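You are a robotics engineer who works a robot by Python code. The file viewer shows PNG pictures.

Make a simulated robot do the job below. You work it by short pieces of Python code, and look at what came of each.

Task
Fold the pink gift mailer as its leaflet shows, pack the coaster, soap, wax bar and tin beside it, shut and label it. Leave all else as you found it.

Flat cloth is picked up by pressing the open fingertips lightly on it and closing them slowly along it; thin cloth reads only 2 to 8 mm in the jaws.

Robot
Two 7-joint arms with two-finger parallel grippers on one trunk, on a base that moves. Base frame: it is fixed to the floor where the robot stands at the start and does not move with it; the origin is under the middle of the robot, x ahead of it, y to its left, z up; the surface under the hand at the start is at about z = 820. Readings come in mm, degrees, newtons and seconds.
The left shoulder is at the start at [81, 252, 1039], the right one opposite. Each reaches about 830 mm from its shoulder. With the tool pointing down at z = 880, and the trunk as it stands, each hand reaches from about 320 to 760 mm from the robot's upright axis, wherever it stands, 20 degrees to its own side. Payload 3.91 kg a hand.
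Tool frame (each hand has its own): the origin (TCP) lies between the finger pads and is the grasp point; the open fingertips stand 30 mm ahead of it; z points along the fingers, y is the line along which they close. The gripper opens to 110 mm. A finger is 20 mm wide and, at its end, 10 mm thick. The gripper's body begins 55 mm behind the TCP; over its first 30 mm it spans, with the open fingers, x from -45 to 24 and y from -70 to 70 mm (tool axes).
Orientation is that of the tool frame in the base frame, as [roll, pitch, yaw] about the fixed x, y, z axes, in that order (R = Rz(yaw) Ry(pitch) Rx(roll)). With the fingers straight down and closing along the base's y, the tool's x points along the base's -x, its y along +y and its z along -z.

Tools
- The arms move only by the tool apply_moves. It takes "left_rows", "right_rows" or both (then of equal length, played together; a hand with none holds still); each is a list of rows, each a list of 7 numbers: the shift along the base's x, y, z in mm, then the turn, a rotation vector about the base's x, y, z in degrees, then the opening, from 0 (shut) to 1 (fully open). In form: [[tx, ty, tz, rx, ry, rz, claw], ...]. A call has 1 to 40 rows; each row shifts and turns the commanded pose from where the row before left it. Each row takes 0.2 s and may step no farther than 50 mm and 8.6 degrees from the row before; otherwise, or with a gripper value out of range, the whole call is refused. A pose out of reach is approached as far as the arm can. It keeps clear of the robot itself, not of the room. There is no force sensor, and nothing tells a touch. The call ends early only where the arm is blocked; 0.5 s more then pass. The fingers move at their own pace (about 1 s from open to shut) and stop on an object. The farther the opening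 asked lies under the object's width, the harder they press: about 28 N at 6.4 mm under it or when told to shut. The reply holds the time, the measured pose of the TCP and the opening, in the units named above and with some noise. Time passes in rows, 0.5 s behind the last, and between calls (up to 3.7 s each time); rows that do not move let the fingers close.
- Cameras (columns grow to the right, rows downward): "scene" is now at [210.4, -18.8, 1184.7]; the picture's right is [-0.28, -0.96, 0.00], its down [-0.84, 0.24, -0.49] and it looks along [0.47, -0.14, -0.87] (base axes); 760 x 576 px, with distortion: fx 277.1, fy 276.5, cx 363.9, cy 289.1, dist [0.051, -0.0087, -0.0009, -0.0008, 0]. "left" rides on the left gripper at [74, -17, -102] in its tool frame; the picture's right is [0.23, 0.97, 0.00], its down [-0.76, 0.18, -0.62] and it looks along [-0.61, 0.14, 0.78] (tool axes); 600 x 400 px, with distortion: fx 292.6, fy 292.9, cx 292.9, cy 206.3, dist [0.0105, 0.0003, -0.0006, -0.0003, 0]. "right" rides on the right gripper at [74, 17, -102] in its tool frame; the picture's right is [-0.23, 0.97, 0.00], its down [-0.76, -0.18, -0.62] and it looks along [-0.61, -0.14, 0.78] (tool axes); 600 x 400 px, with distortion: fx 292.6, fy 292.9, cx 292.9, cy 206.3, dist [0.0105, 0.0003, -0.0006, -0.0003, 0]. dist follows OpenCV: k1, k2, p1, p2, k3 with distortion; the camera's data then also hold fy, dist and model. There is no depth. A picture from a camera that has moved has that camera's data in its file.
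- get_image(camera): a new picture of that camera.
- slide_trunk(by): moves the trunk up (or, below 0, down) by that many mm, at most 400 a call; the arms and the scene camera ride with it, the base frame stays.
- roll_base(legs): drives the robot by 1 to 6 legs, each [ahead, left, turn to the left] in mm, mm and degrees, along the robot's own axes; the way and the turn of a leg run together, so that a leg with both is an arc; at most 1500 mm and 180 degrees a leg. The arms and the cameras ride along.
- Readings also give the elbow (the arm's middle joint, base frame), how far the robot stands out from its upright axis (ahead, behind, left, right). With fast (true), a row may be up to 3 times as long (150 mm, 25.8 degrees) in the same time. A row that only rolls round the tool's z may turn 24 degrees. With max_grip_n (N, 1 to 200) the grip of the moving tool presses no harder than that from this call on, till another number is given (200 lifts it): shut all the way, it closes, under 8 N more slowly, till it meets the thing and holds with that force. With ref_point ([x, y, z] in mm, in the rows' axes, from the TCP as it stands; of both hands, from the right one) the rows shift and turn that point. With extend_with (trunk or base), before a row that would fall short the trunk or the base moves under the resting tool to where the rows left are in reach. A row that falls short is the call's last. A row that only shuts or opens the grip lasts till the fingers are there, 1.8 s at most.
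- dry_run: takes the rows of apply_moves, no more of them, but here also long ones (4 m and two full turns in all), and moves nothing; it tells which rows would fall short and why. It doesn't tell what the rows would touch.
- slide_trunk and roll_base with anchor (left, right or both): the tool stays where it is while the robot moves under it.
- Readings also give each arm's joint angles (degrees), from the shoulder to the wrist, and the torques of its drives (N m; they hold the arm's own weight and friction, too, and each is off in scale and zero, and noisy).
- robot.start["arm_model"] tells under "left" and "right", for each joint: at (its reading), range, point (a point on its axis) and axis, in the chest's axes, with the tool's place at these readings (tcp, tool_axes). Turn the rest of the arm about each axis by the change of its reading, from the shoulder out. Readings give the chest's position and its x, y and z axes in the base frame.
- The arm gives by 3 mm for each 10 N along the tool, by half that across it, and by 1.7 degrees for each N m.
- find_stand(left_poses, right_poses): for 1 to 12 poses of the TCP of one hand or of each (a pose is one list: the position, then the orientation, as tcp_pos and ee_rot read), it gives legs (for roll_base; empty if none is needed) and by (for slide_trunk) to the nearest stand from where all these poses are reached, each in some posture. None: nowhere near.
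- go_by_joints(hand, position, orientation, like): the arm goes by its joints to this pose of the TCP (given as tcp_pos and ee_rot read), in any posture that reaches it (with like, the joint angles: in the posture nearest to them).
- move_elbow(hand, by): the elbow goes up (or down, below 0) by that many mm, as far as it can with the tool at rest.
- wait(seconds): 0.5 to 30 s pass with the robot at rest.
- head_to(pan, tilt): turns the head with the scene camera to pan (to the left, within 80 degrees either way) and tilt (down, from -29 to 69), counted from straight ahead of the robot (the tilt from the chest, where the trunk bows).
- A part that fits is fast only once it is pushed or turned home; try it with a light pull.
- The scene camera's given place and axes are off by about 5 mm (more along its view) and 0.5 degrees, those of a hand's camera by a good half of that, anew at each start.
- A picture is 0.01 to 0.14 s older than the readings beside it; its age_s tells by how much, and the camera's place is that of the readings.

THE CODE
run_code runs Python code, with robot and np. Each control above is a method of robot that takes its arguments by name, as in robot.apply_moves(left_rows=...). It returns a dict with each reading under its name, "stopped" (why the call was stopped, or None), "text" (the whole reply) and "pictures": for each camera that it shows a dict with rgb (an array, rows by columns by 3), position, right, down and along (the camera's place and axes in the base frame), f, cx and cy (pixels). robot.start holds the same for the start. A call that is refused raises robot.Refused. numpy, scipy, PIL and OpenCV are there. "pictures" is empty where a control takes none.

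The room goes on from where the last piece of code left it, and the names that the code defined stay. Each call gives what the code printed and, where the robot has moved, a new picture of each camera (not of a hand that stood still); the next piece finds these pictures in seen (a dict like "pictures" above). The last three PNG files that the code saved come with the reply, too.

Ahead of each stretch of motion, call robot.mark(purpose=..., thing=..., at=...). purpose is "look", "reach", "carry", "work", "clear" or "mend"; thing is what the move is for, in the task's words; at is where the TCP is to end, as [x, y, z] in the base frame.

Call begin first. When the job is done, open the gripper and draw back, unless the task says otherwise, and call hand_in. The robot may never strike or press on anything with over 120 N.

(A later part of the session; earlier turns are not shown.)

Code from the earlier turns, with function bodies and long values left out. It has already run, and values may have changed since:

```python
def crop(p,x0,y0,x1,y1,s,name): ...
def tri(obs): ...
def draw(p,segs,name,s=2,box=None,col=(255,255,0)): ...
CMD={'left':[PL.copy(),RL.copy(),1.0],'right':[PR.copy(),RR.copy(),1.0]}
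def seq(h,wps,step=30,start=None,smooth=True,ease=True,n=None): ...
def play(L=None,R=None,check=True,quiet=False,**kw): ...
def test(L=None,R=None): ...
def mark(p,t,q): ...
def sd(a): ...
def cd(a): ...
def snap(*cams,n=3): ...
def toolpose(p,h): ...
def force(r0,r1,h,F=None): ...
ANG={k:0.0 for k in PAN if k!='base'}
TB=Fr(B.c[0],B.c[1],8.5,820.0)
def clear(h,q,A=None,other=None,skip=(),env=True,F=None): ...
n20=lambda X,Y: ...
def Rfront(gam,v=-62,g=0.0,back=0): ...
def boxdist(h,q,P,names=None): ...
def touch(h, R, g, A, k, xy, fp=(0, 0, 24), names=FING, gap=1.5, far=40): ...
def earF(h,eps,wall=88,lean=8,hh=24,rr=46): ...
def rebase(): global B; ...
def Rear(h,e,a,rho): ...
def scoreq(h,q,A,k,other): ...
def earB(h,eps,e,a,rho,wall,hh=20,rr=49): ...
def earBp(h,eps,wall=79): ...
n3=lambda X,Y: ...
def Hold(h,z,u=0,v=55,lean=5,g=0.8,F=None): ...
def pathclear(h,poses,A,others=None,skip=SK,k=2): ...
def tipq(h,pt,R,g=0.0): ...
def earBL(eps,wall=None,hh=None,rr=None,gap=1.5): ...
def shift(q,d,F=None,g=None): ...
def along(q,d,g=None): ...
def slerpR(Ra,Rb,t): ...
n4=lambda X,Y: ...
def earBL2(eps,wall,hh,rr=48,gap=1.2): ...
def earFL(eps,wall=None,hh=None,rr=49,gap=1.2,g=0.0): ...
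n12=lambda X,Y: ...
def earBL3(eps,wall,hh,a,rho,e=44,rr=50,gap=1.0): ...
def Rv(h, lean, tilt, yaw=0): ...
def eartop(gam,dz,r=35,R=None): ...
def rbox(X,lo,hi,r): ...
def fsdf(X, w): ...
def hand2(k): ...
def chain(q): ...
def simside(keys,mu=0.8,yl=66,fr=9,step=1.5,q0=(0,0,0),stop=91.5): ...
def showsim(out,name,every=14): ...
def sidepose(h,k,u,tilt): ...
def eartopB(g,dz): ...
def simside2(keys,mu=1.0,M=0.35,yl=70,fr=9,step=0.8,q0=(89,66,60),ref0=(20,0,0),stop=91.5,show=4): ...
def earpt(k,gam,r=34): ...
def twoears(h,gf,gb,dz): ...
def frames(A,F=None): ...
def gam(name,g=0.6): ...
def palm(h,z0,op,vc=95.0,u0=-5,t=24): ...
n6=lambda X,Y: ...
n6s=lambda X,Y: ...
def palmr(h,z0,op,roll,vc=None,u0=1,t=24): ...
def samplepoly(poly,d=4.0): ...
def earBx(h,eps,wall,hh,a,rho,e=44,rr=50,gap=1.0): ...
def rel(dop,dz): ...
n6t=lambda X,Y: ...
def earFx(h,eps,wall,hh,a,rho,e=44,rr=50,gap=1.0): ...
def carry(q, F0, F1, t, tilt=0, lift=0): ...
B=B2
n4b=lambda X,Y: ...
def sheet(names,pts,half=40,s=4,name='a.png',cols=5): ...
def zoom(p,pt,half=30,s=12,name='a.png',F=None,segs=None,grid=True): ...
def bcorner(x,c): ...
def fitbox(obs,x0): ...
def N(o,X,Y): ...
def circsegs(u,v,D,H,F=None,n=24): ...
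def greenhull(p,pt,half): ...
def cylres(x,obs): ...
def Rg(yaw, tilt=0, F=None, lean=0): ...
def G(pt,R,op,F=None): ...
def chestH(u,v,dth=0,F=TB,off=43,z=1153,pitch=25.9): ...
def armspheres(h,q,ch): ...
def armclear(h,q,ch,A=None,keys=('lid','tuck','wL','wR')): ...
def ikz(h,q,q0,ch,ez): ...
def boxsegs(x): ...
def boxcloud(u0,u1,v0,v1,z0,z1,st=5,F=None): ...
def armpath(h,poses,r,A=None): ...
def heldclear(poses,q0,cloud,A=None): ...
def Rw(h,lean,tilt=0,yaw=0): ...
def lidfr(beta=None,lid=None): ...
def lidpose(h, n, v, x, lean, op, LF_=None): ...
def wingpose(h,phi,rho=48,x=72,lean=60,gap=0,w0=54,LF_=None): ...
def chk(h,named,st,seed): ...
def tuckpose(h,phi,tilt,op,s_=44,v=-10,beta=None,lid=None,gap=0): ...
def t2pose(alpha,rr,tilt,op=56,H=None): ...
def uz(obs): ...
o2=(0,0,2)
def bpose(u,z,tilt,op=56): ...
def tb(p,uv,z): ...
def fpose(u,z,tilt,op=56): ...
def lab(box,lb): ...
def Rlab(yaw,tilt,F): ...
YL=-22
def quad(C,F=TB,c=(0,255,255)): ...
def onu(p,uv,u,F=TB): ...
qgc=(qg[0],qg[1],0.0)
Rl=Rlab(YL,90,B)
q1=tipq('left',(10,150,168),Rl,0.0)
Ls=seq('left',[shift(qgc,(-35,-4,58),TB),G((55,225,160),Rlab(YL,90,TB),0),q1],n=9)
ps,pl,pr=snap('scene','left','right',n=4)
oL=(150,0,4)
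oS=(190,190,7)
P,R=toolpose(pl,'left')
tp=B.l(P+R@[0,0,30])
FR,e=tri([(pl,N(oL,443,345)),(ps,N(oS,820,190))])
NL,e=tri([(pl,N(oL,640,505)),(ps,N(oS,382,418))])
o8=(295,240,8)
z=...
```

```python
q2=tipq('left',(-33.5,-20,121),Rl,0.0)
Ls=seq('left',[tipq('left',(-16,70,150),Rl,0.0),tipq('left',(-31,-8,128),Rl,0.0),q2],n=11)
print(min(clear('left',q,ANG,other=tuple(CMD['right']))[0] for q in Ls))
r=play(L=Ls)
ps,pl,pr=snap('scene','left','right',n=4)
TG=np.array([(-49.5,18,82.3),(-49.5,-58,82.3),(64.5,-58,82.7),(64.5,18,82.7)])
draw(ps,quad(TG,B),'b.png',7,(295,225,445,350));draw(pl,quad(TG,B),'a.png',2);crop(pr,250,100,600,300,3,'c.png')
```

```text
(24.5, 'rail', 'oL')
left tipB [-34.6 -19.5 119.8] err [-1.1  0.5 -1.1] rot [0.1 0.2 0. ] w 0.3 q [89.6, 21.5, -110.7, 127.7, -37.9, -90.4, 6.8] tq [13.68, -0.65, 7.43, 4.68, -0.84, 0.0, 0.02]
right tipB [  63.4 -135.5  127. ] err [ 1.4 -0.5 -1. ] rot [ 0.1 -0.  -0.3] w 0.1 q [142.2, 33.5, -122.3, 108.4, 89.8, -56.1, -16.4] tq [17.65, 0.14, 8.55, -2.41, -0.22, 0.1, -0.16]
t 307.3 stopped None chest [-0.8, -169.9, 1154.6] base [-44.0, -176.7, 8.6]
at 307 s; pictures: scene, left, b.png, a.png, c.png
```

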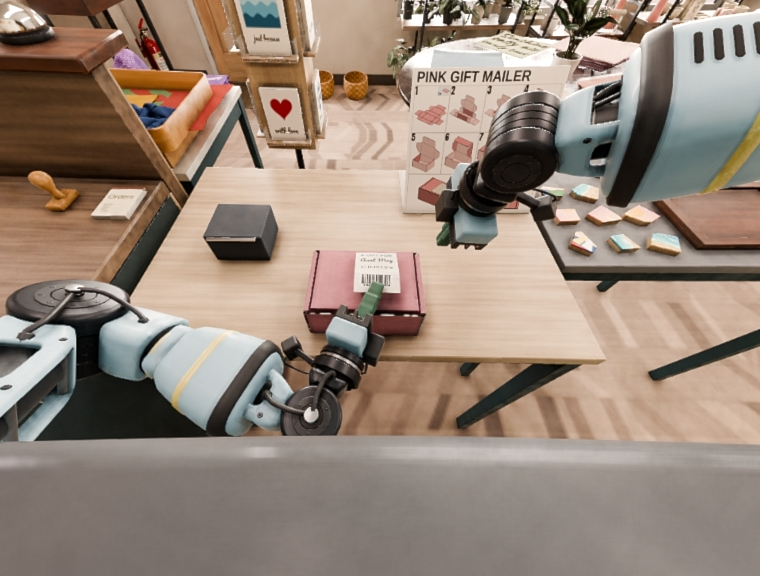

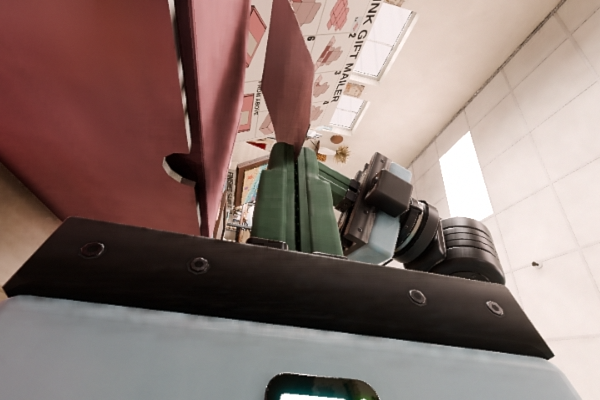

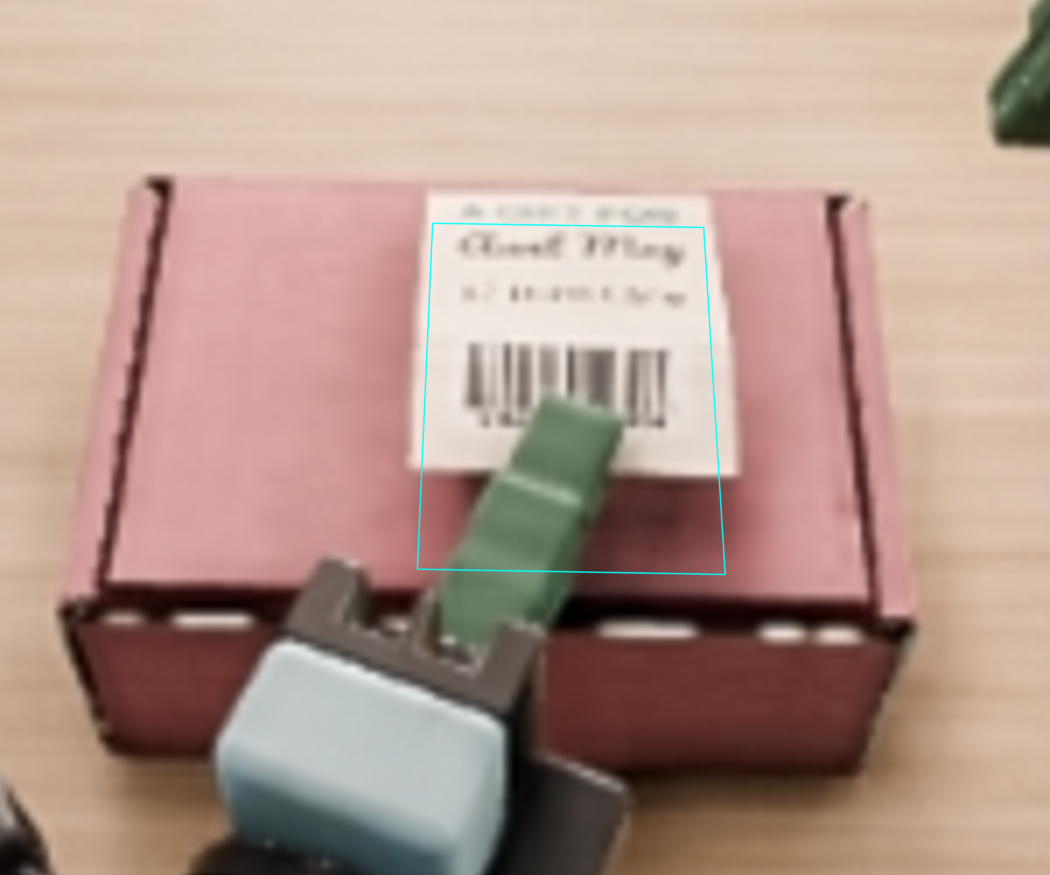

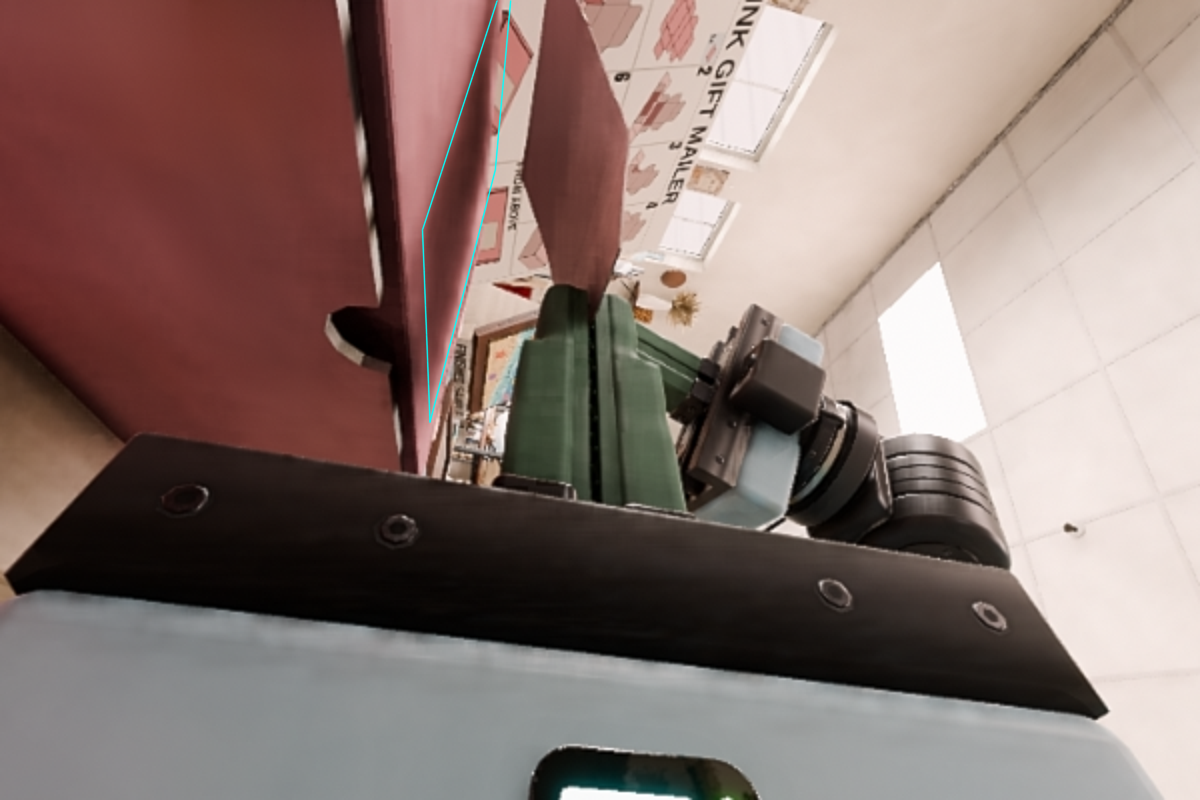

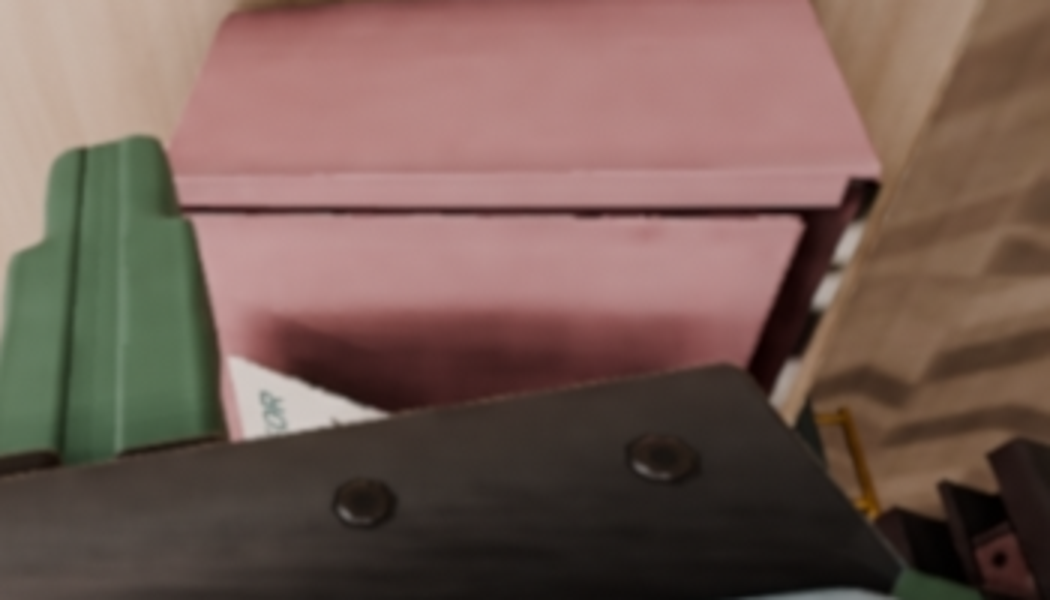

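```python
o7=(295,225,7)
X,e=tri([(ps,N(o7,709,197)),(pl,N(o2,523,178)),(pr,N((250,100,3),228,354))]);print('far-right',np.round(B.l(X),1),e);z=B.l(X)[2]
print('far',tb(ps,N(o7,428,191),z),tb(ps,N(o7,709,197),z),'near',tb(ps,N(o7,409,467),121),tb(ps,N(o7,740,476),121))
print('lid',[tb(ps,N(o7,*xy),83)[:2].tolist() for xy in((175,179),(828,196),(869,601),(112,580))])
X,e=tri([(ps,N(o7,869,601)),(pr,N((250,100,3),804,218))]);print('lid front-right',np.round(B.l(X),1),e)
X,e=tri([(ps,N(o7,914,620)),(pr,N((250,100,3),878,178))]);print('wall front-right',np.round(B.l(X),1),e)
```

```text
far-right [ 62.3 -57.1  95.8] [array([-0.6,  0.5]), array([2.2, 0.6]), array([-0.8, -1.8])]
far [64.4 18.9 95.8] [ 63.7 -58.3  95.8] near [-45.7  19.  121. ] [-46.7 -57.6 121. ]
lid [[79.2, 91.6], [76.6, -93.8], [-56.9, -92.6], [-54.6, 92.5]]
lid front-right [-56.4 -92.1  83.2] [array([-0.3, -0.4]), array([ 1.4, -1. ])]
wall front-right [ -63.6 -102.5   85.3] [array([0.1, 0.1]), array([-0.3,  0.2])]
at 307 s; pictures: none, as the robot has not moved
```

```python
def lp(u,z,tilt,op=0): return tipq('left',(u,-20,z),Rlab(YL,tilt,B),op/110)
def rp(u,z,v=-20,tilt=18):
    return tipq('right',np.array([u,v,z])+10*np.array([cd(tilt),0,sd(tilt)]),Rw('right',0,tilt),0.0)
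Ls=[lp(-33.3,115,90),lp(-33.2,109,90),lp(-33.6,105,87),lp(-34.2,101,83),lp(-34.6,98,79.5),lp(-34.7,97,78)]
mark('carry','label',Ls[-1])
r=play(L=Ls)
ps,pl,pr=snap('scene','left','right',n=4)
draw(ps,quad(TG,B),'b.png',7,(295,225,445,350));draw(pl,quad(TG,B),'a.png',2)
```

```text
left tipB [-34.8 -20.9  98.5] err [-0.1 -0.9  1.5] rot [-0.2  0.1  0.1] w 0.3 q [89.0, 22.6, -106.6, 129.7, -25.3, -88.0, 7.8] tq [13.68, -0.89, 6.81, 5.25, -0.85, 0.17, 0.0]
right tipB [  61.8 -135.6  128.4] err [-0.2 -0.6  0.4] rot [ 0.1 -0.1 -0.3] w 0.1 q [142.3, 33.5, -122.2, 108.5, 89.8, -56.2, -16.4] tq [17.29, -0.23, 8.32, -2.44, -0.27, 0.19, -0.1]
t 308.8 stopped None chest [-0.9, -169.8, 1154.7] base [-44.0, -176.7, 8.6]
at 309 s; pictures: scene, left, b.png, a.png
```

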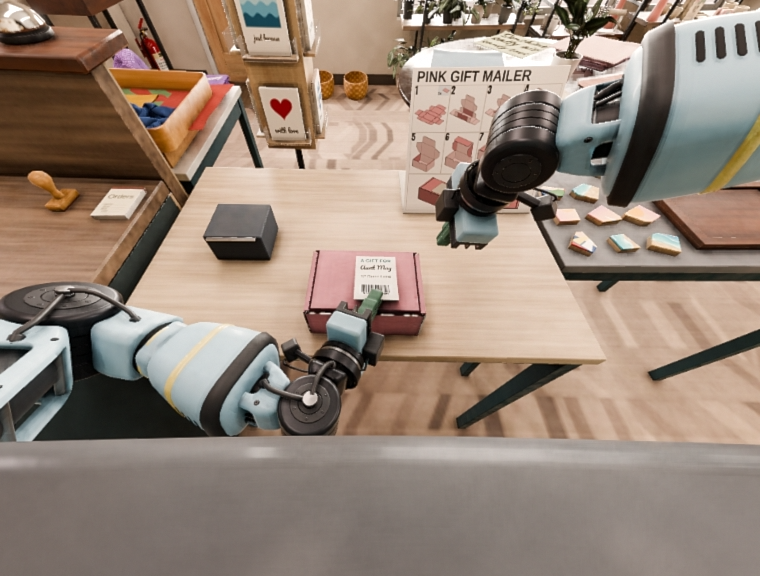

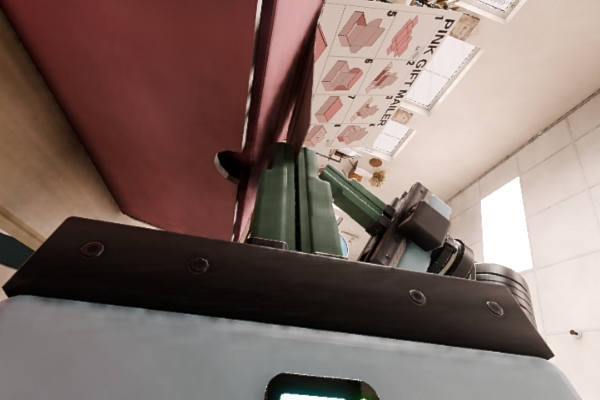

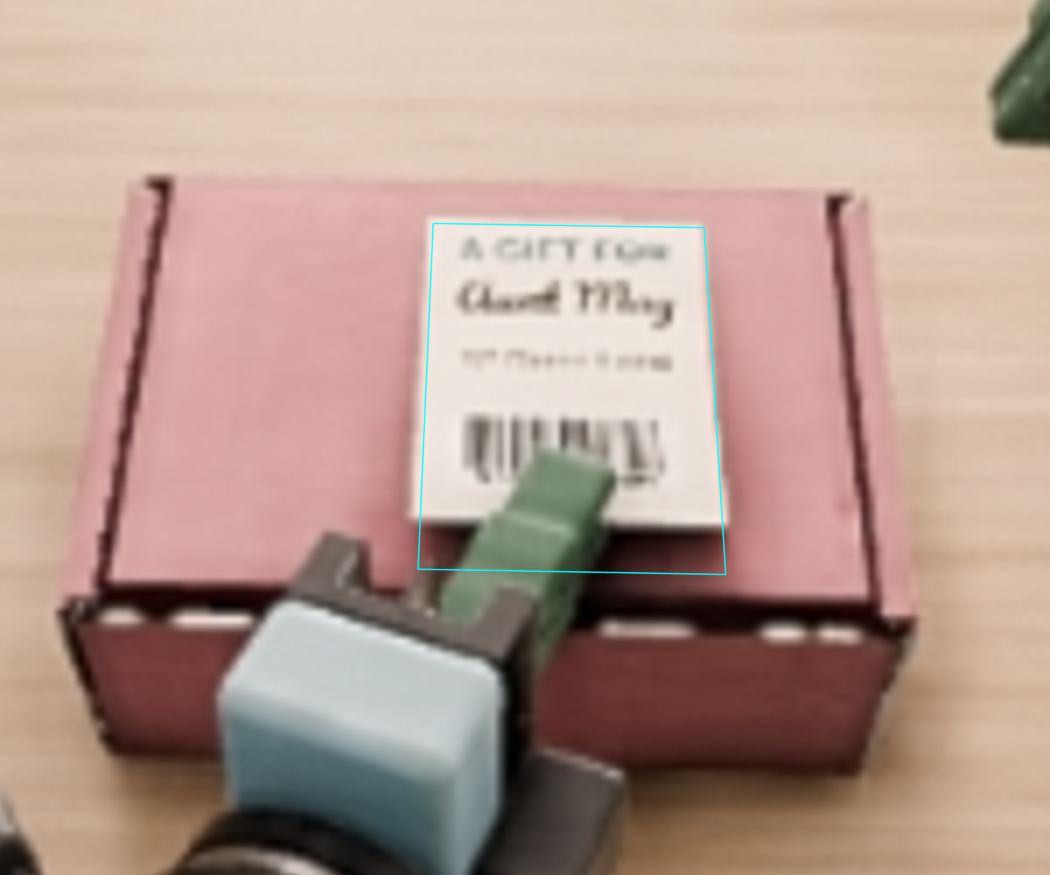

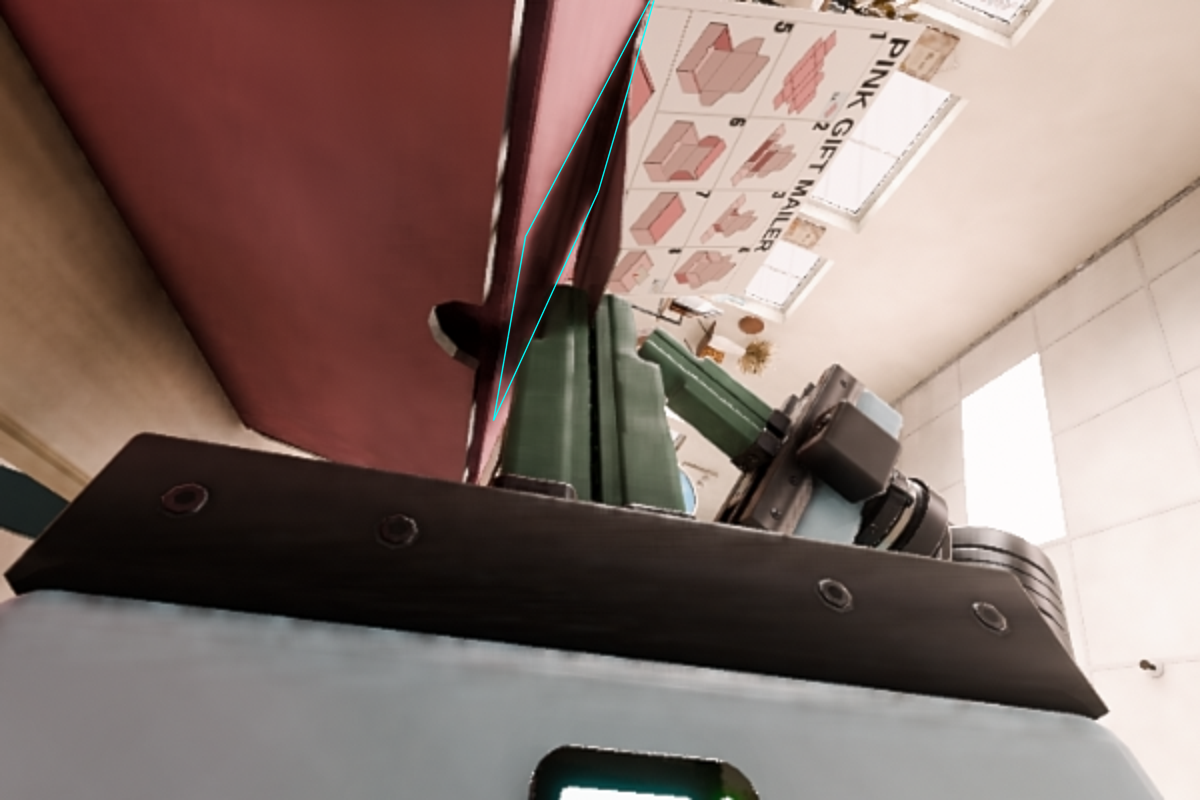

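```python
qpz=rp(57,80.6)
Rs=seq('right',[rp(56,112,-60),rp(57,94,-22),rp(57,86)],n=7)+[rp(57,83),qpz,qpz]
print(min(clear('right',q,None,other=tuple(CMD['left']))[0] for q in Rs))
mark('work','label: far end pressed on',qpz);r0=r
r=play(R=Rs);print(force(r0,r,'right'))
ps,pl,pr=snap('scene','left','right',n=3)
draw(ps,quad(TG,B),'b.png',7,(295,225,445,350));draw(pr,quad(TG,B),'a.png',2)
```

```text
(37.1, 'rail', 'other')
left tipB [-34.5 -20.9  98.4] err [ 0.2 -0.9  1.4] rot [-0.1  0.   0.1] w 0.3 q [89.1, 22.7, -106.6, 129.7, -25.2, -88.0, 7.8] tq [13.37, -1.47, 6.8, 5.0, -0.93, 0.1, 0.05]
right tipB [ 65.6 -21.2  85. ] err [-1.  -1.4  1.3] rot [ 0.2 -0.1  0.1] w 0.1 q [135.7, 10.4, -120.8, 94.9, 89.1, -59.4, -5.0] tq [16.59, 1.35, 6.75, -2.72, -0.23, 0.12, -0.11]
t 310.9 stopped None chest [-1.0, -169.9, 1154.4] base [-44.0, -176.7, 8.6]
[ 1.4 -1.3 -2.5]
at 311 s; pictures: scene, right, b.png, a.png
```

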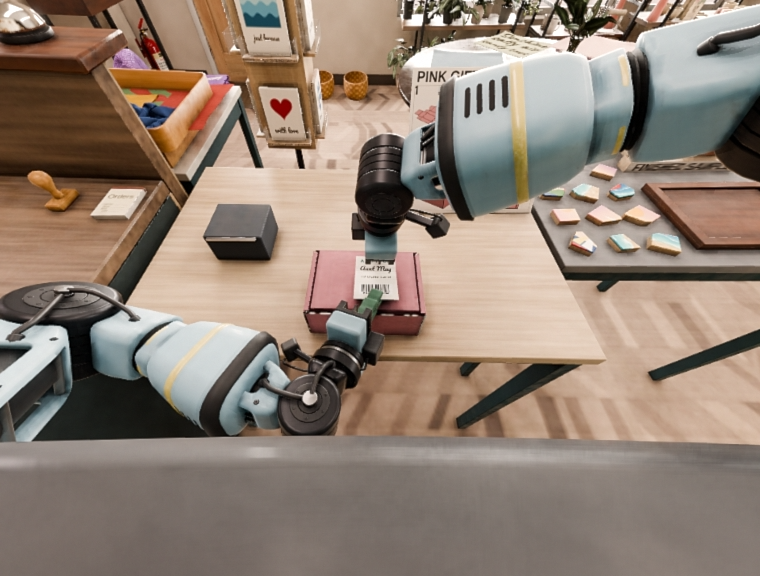

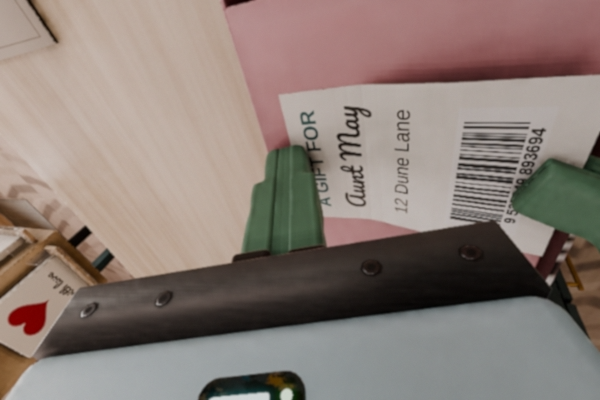

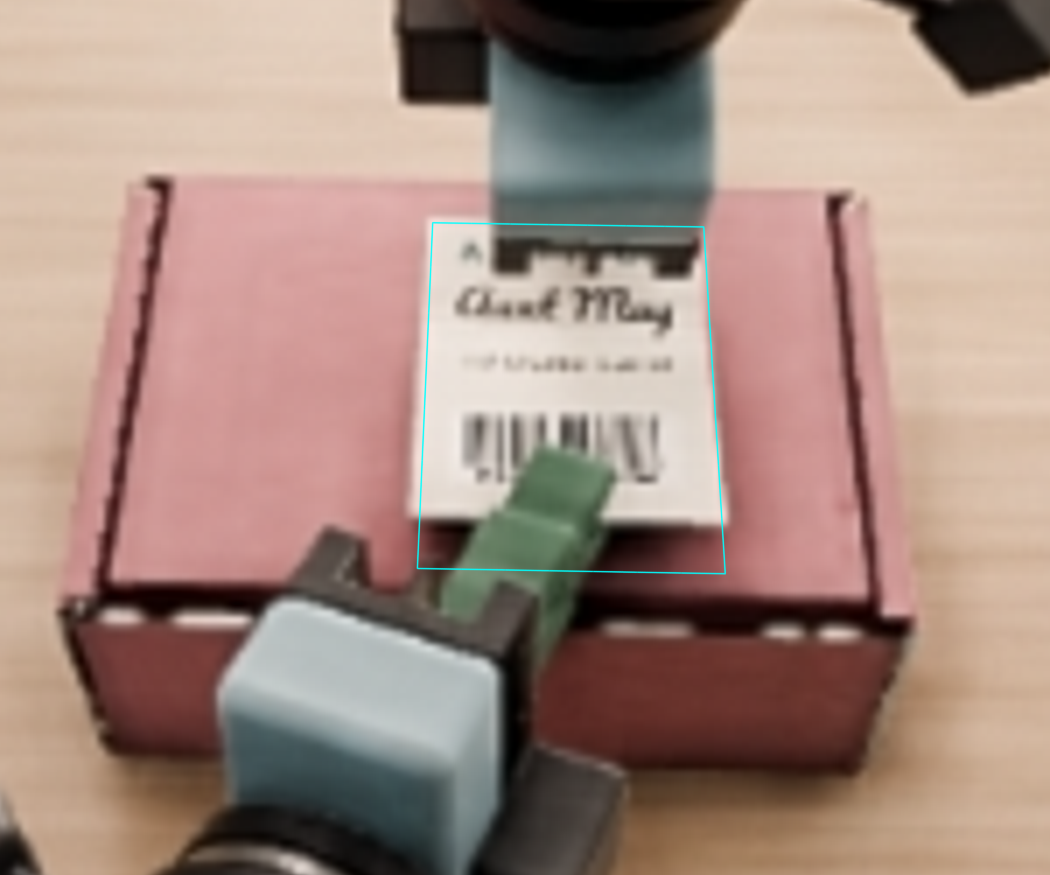

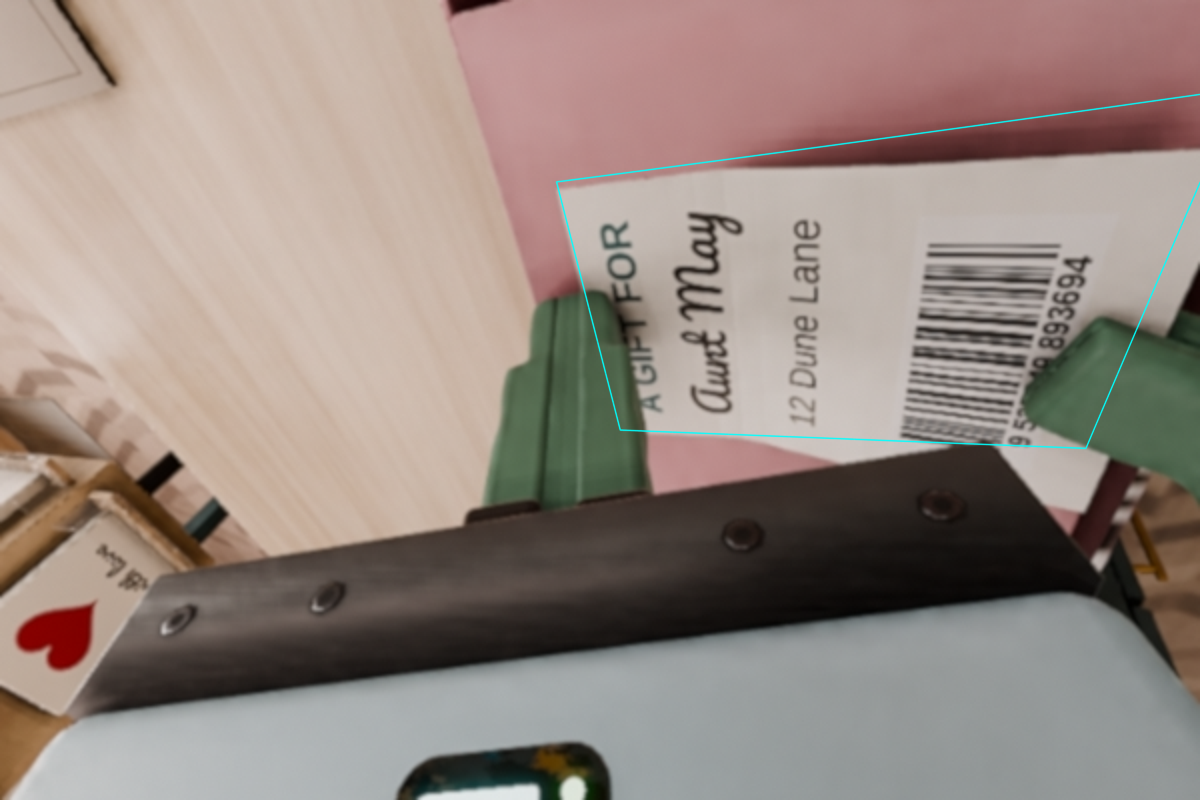

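```python
Ls=[lp(-34.7,99,78,4),lp(-34.7,100,78,6),lp(-39,100.5,78,6),lp(-47,101,78,6),lp(-56,101.5,78,6),lp(-63,103,78,7)]
qLrest=tipq('left',(-45,215,150),Rlab(-35,62,B),1.0)
Ls2=seq('left',[tipq('left',(-82,15,118),Rlab(YL,76,B),20/110),tipq('left',(-70,110,140),Rlab(-30,68,B),70/110),qLrest],start=Ls[-1],n=10)
print(min(clear('left',q,ANG,other=tuple(CMD['right']))[0] for q in Ls+Ls2));test(L=Ls+Ls2)
mark('clear','label',qLrest)
r=play(L=Ls)
ps,pl,pr=snap('scene','left','right',n=3)
draw(ps,quad(TG,B),'b.png',7,(295,225,445,350));draw(pr,quad(TG,B),'a.png',2)
```

```text
(6.5, 'f-', 'lid')
16 left hand would fall short: row 9, 10, 11, 12, 13, 14, 15, 16 (row 9: joint 4 at its end (1 is at the shoulder); short by 13.0 mm and 1.0 degrees; another posture of the arm reaches the last pose; with extend_with the robot looks for a place from which the rows are in reach)
left tipB [-64.6 -18.6 104.1] err [-1.7  1.3  1. ] rot [-0.2 -0.1  0.1] w 6.4 q [87.8, 21.2, -108.2, 133.8, -27.1, -93.7, 6.1] tq [12.14, -1.52, 6.85, 4.73, -0.84, 0.05, 0.05]
right tipB [ 65.6 -21.1  84.9] err [-0.9 -1.3  1.2] rot [ 0.2 -0.1  0.2] w 0.1 q [135.6, 10.4, -120.9, 94.8, 89.1, -59.3, -5.0] tq [17.0, 1.46, 6.91, -2.8, -0.16, 0.07, -0.15]
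t 312.5 stopped None chest [-1.8, -170.3, 1155.0] base [-44.0, -176.7, 8.6]
at 313 s; pictures: scene, left, b.png, a.png
```

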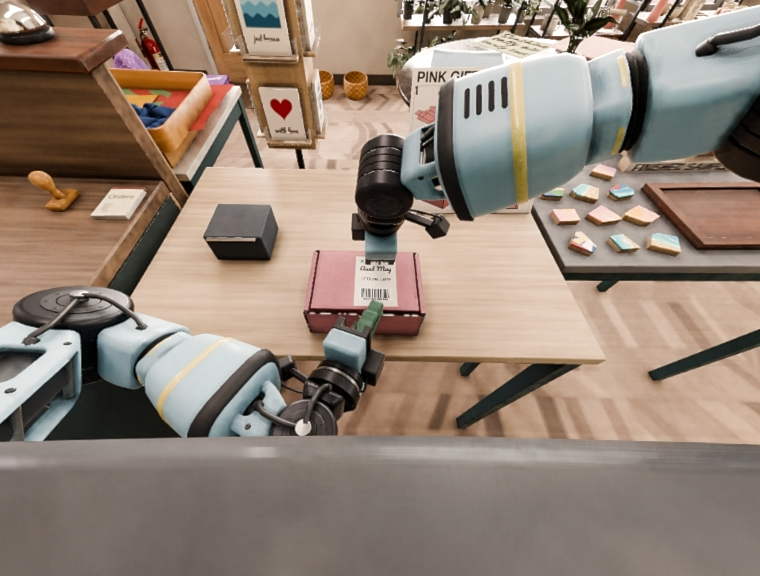

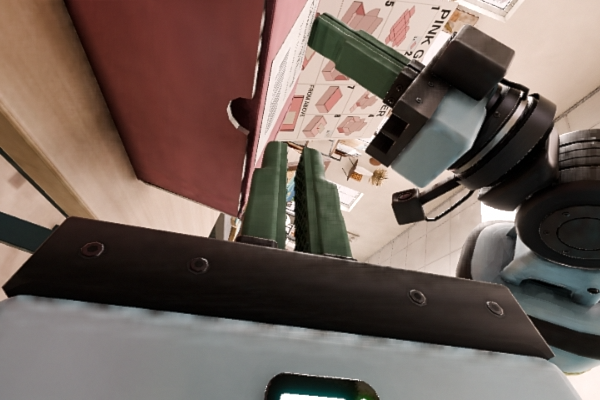

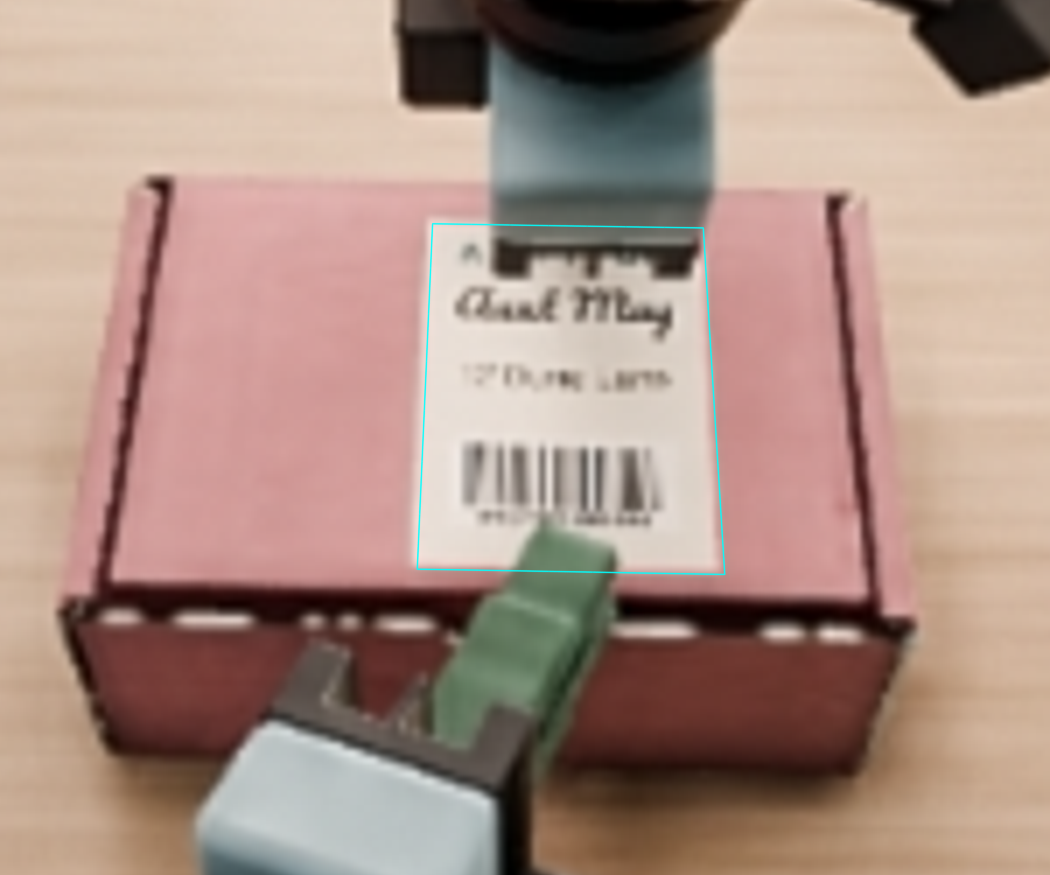

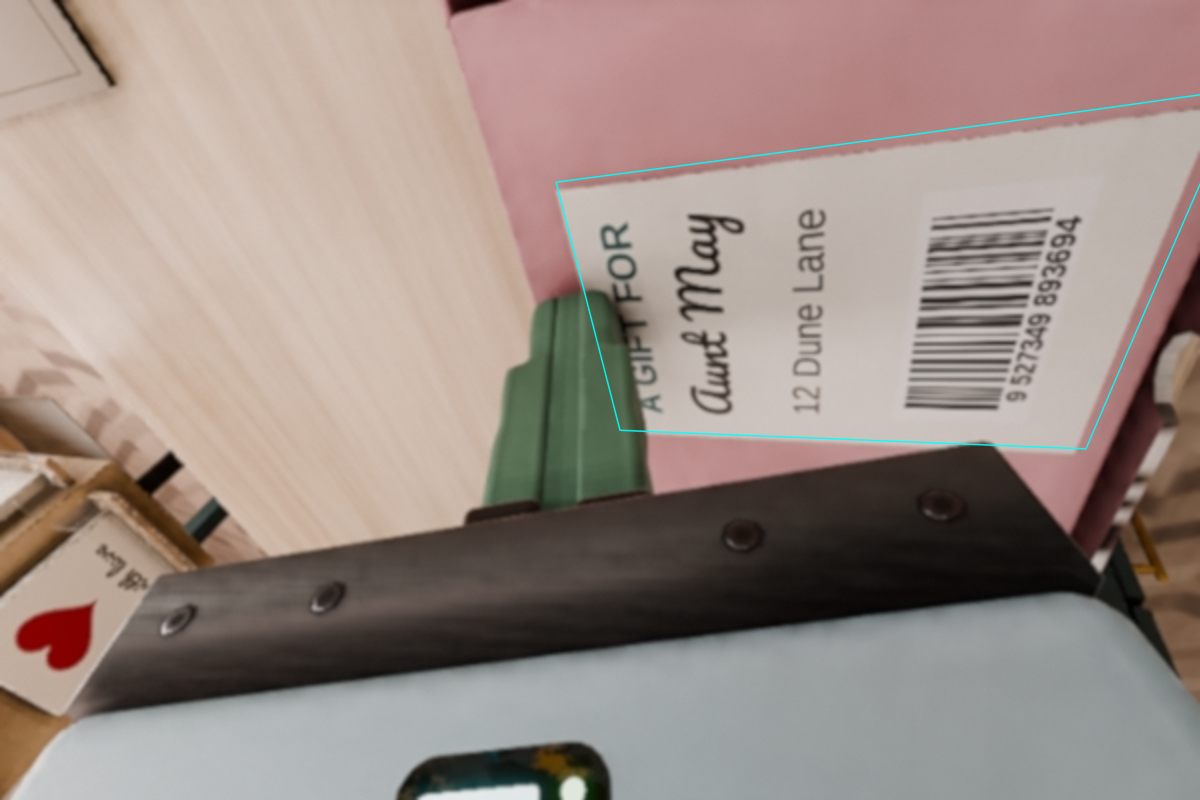

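```python
qLrest=tipq('left',(-25,240,150),Rlab(-55,55,B),1.0)
Ls=seq('left',[tipq('left',(-66,30,116),Rlab(-33,76,B),22/110),tipq('left',(-48,125,132),Rlab(-48,68,B),65/110),qLrest],n=11)
Rs=[rp(57,79.8),rp(57,79.2),rp(57,79.2),rp(57,79.2),rp(55,79.1),rp(51,78.7),rp(46,78.2),rp(41,77.8),rp(36,77.4),rp(33,77.2),rp(32,77.1)]
print(min(clear('left',q,ANG,other=o_)[0] for q,o_ in zip(Ls,Rs)))
mark('work','label smoothed on (right hand); left hand draws back',rp(-42,73.8))
r=play(L=Ls,R=Rs)
if r is not None:
    print(force(r0,r,'right'))
    ps,pl,pr=snap('scene','left','right',n=3)
    draw(ps,quad(TG,B),'b.png',7,(295,225,445,350));draw(pr,quad(TG,B),'a.png',2)
```

```text
(10.9, 'f-tip', 'sL')
left tipB [-25.8 241.6 149.8] err [-1.   1.5 -0.3] rot [-0.2 -0.   0.5] w 109.8 q [109.6, 85.5, -103.6, 123.1, -23.2, 20.8, 35.0] tq [8.65, 0.99, 8.09, 2.46, 0.44, 0.03, -0.08]
right tipB [ 42.6 -21.3  84.9] err [ 0.7 -1.4  4.6] rot [ 0.2 -0.8  0.2] w 0.1 q [136.7, 11.2, -120.9, 100.4, 86.4, -59.6, 0.4] tq [12.77, -0.01, 5.31, 0.23, 1.03, 0.05, -0.15]
t 315.1 stopped None chest [-1.6, -170.2, 1154.8] base [-43.9, -176.7, 8.6]
[-3.9 -1.7 -7.9]
at 315 s; pictures: scene, right, left, b.png, a.png
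```

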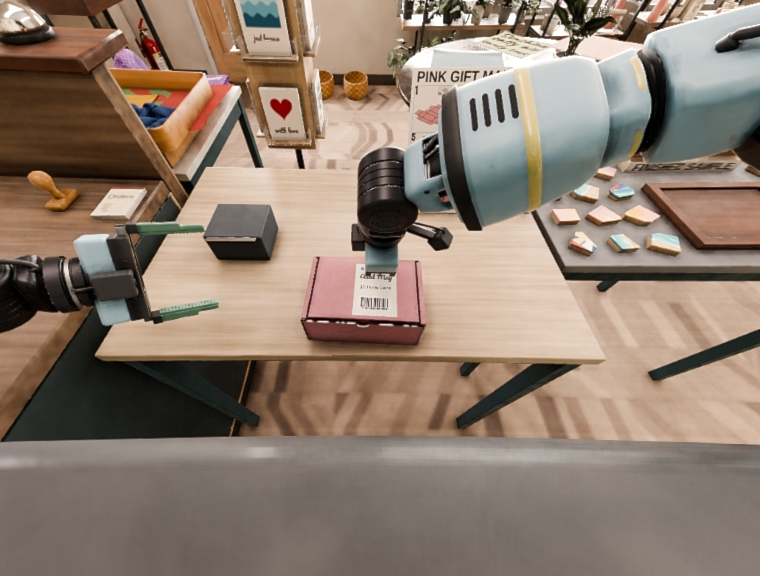

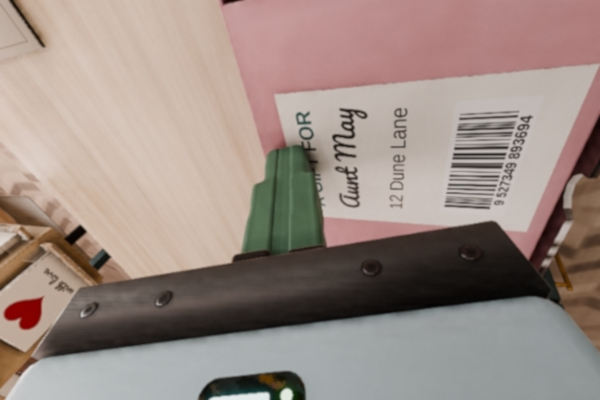

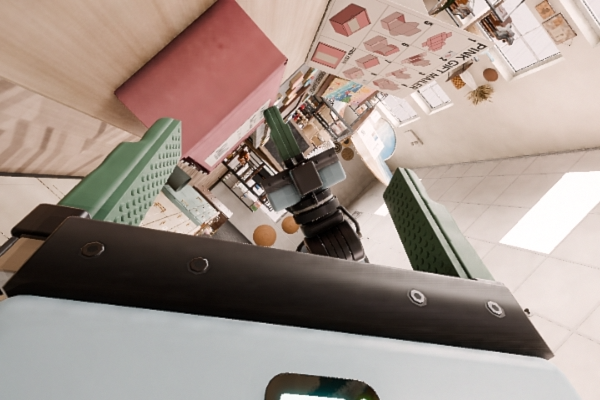

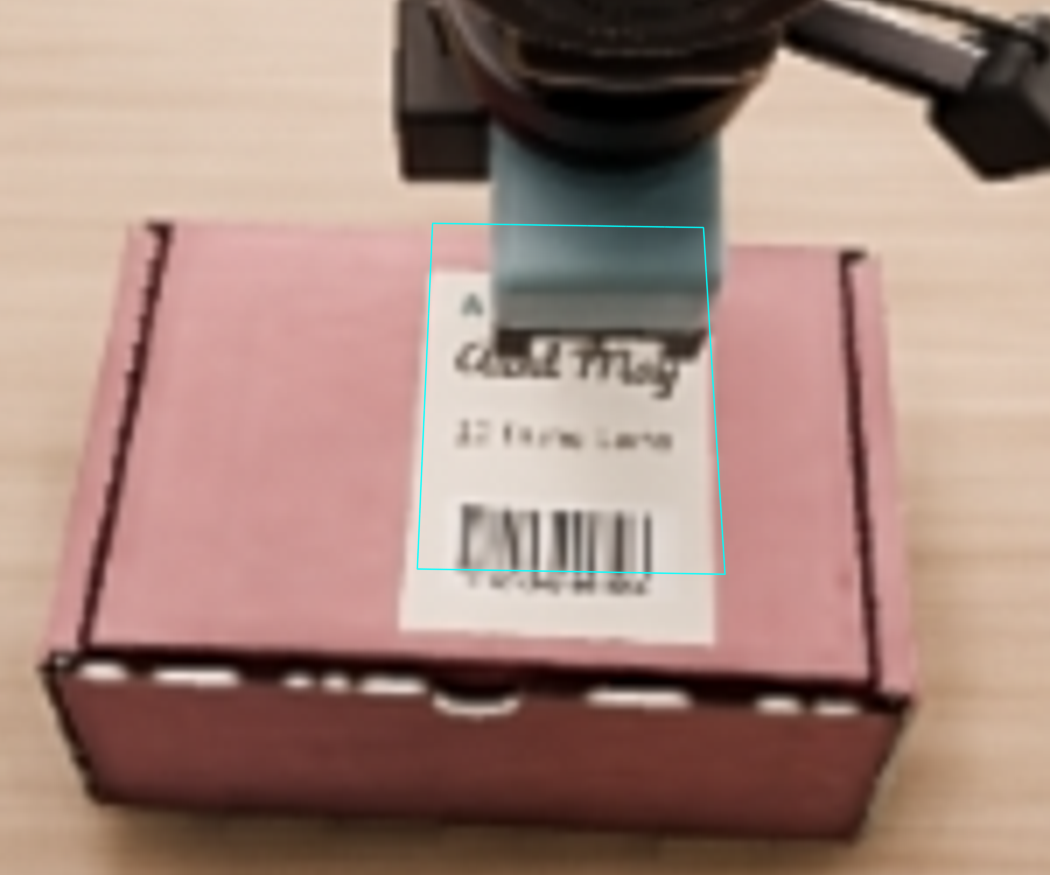

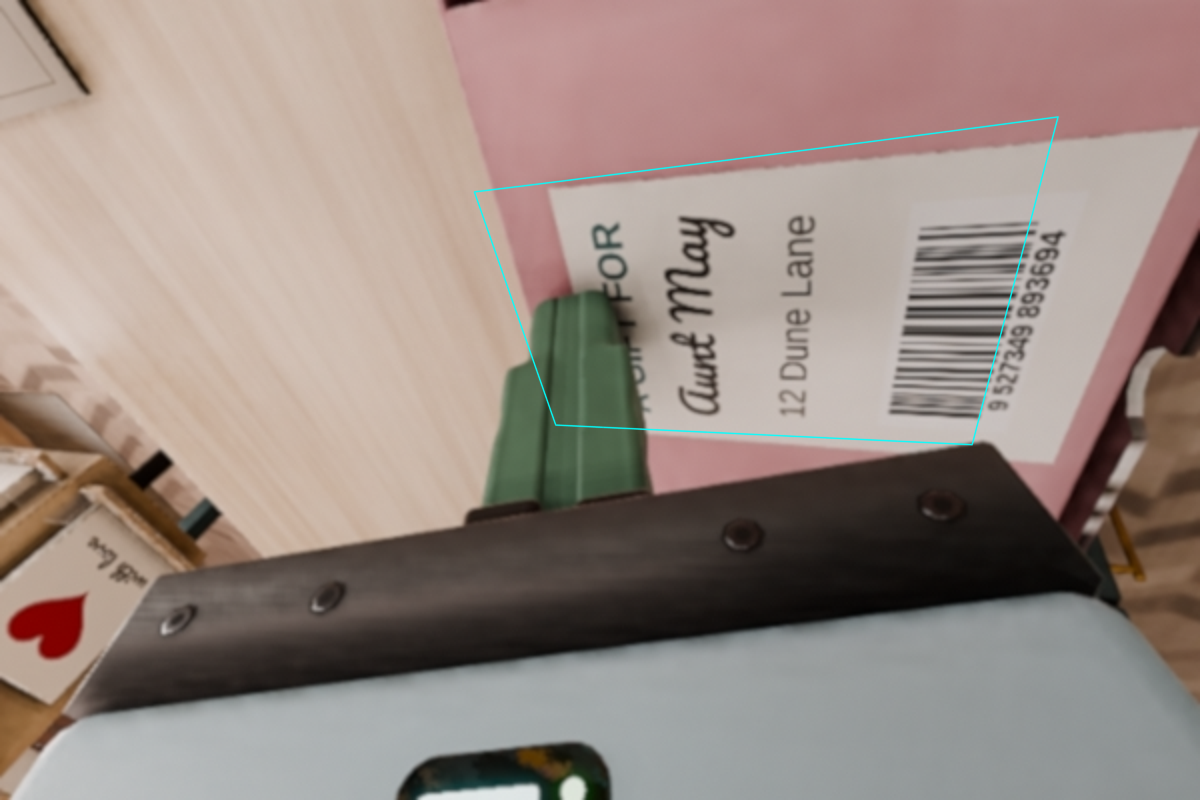

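```python
Rs=[rp(33,81),rp(29,89),rp(10,93),rp(-9,89,-19),rp(-12,83,-19),rp(-12,79,-19),rp(-12,76,-19),rp(-12,76,-19),rp(-12,76,-19)]
mark('work','label: middle pressed on',Rs[-1])
r=play(R=Rs);print(force(r0,r,'right'))
ps,pl,pr=snap('scene','left','right',n=3)
crop(ps,295,235,445,355,7,'b.png');crop(pl,100,0,320,220,4,'a.png');gam('a.png',0.7)
```

```text
left tipB [-26.3 240.  150.3] err [-1.5 -0.1  0.3] rot [-0.   0.1  0.4] w 109.8 q [109.8, 85.6, -103.6, 123.4, -23.5, 20.6, 35.3] tq [8.67, 0.85, 8.22, 2.36, 0.32, 0.08, 0.04]
right tipB [ -1.2 -21.2  86. ] err [ 1.1 -2.4  6.9] rot [ 0.3 -0.4  0.3] w 0.1 q [139.3, 11.2, -121.0, 109.6, 84.3, -60.0, 9.2] tq [12.23, 0.81, 4.55, -1.14, 0.27, 0.41, -0.09]
t 317.0 stopped None chest [-2.0, -170.5, 1155.7] base [-44.0, -176.7, 8.6]
[  1.3  -0.5 -12.4]
at 317 s; pictures: scene, right, b.png, a.png
```

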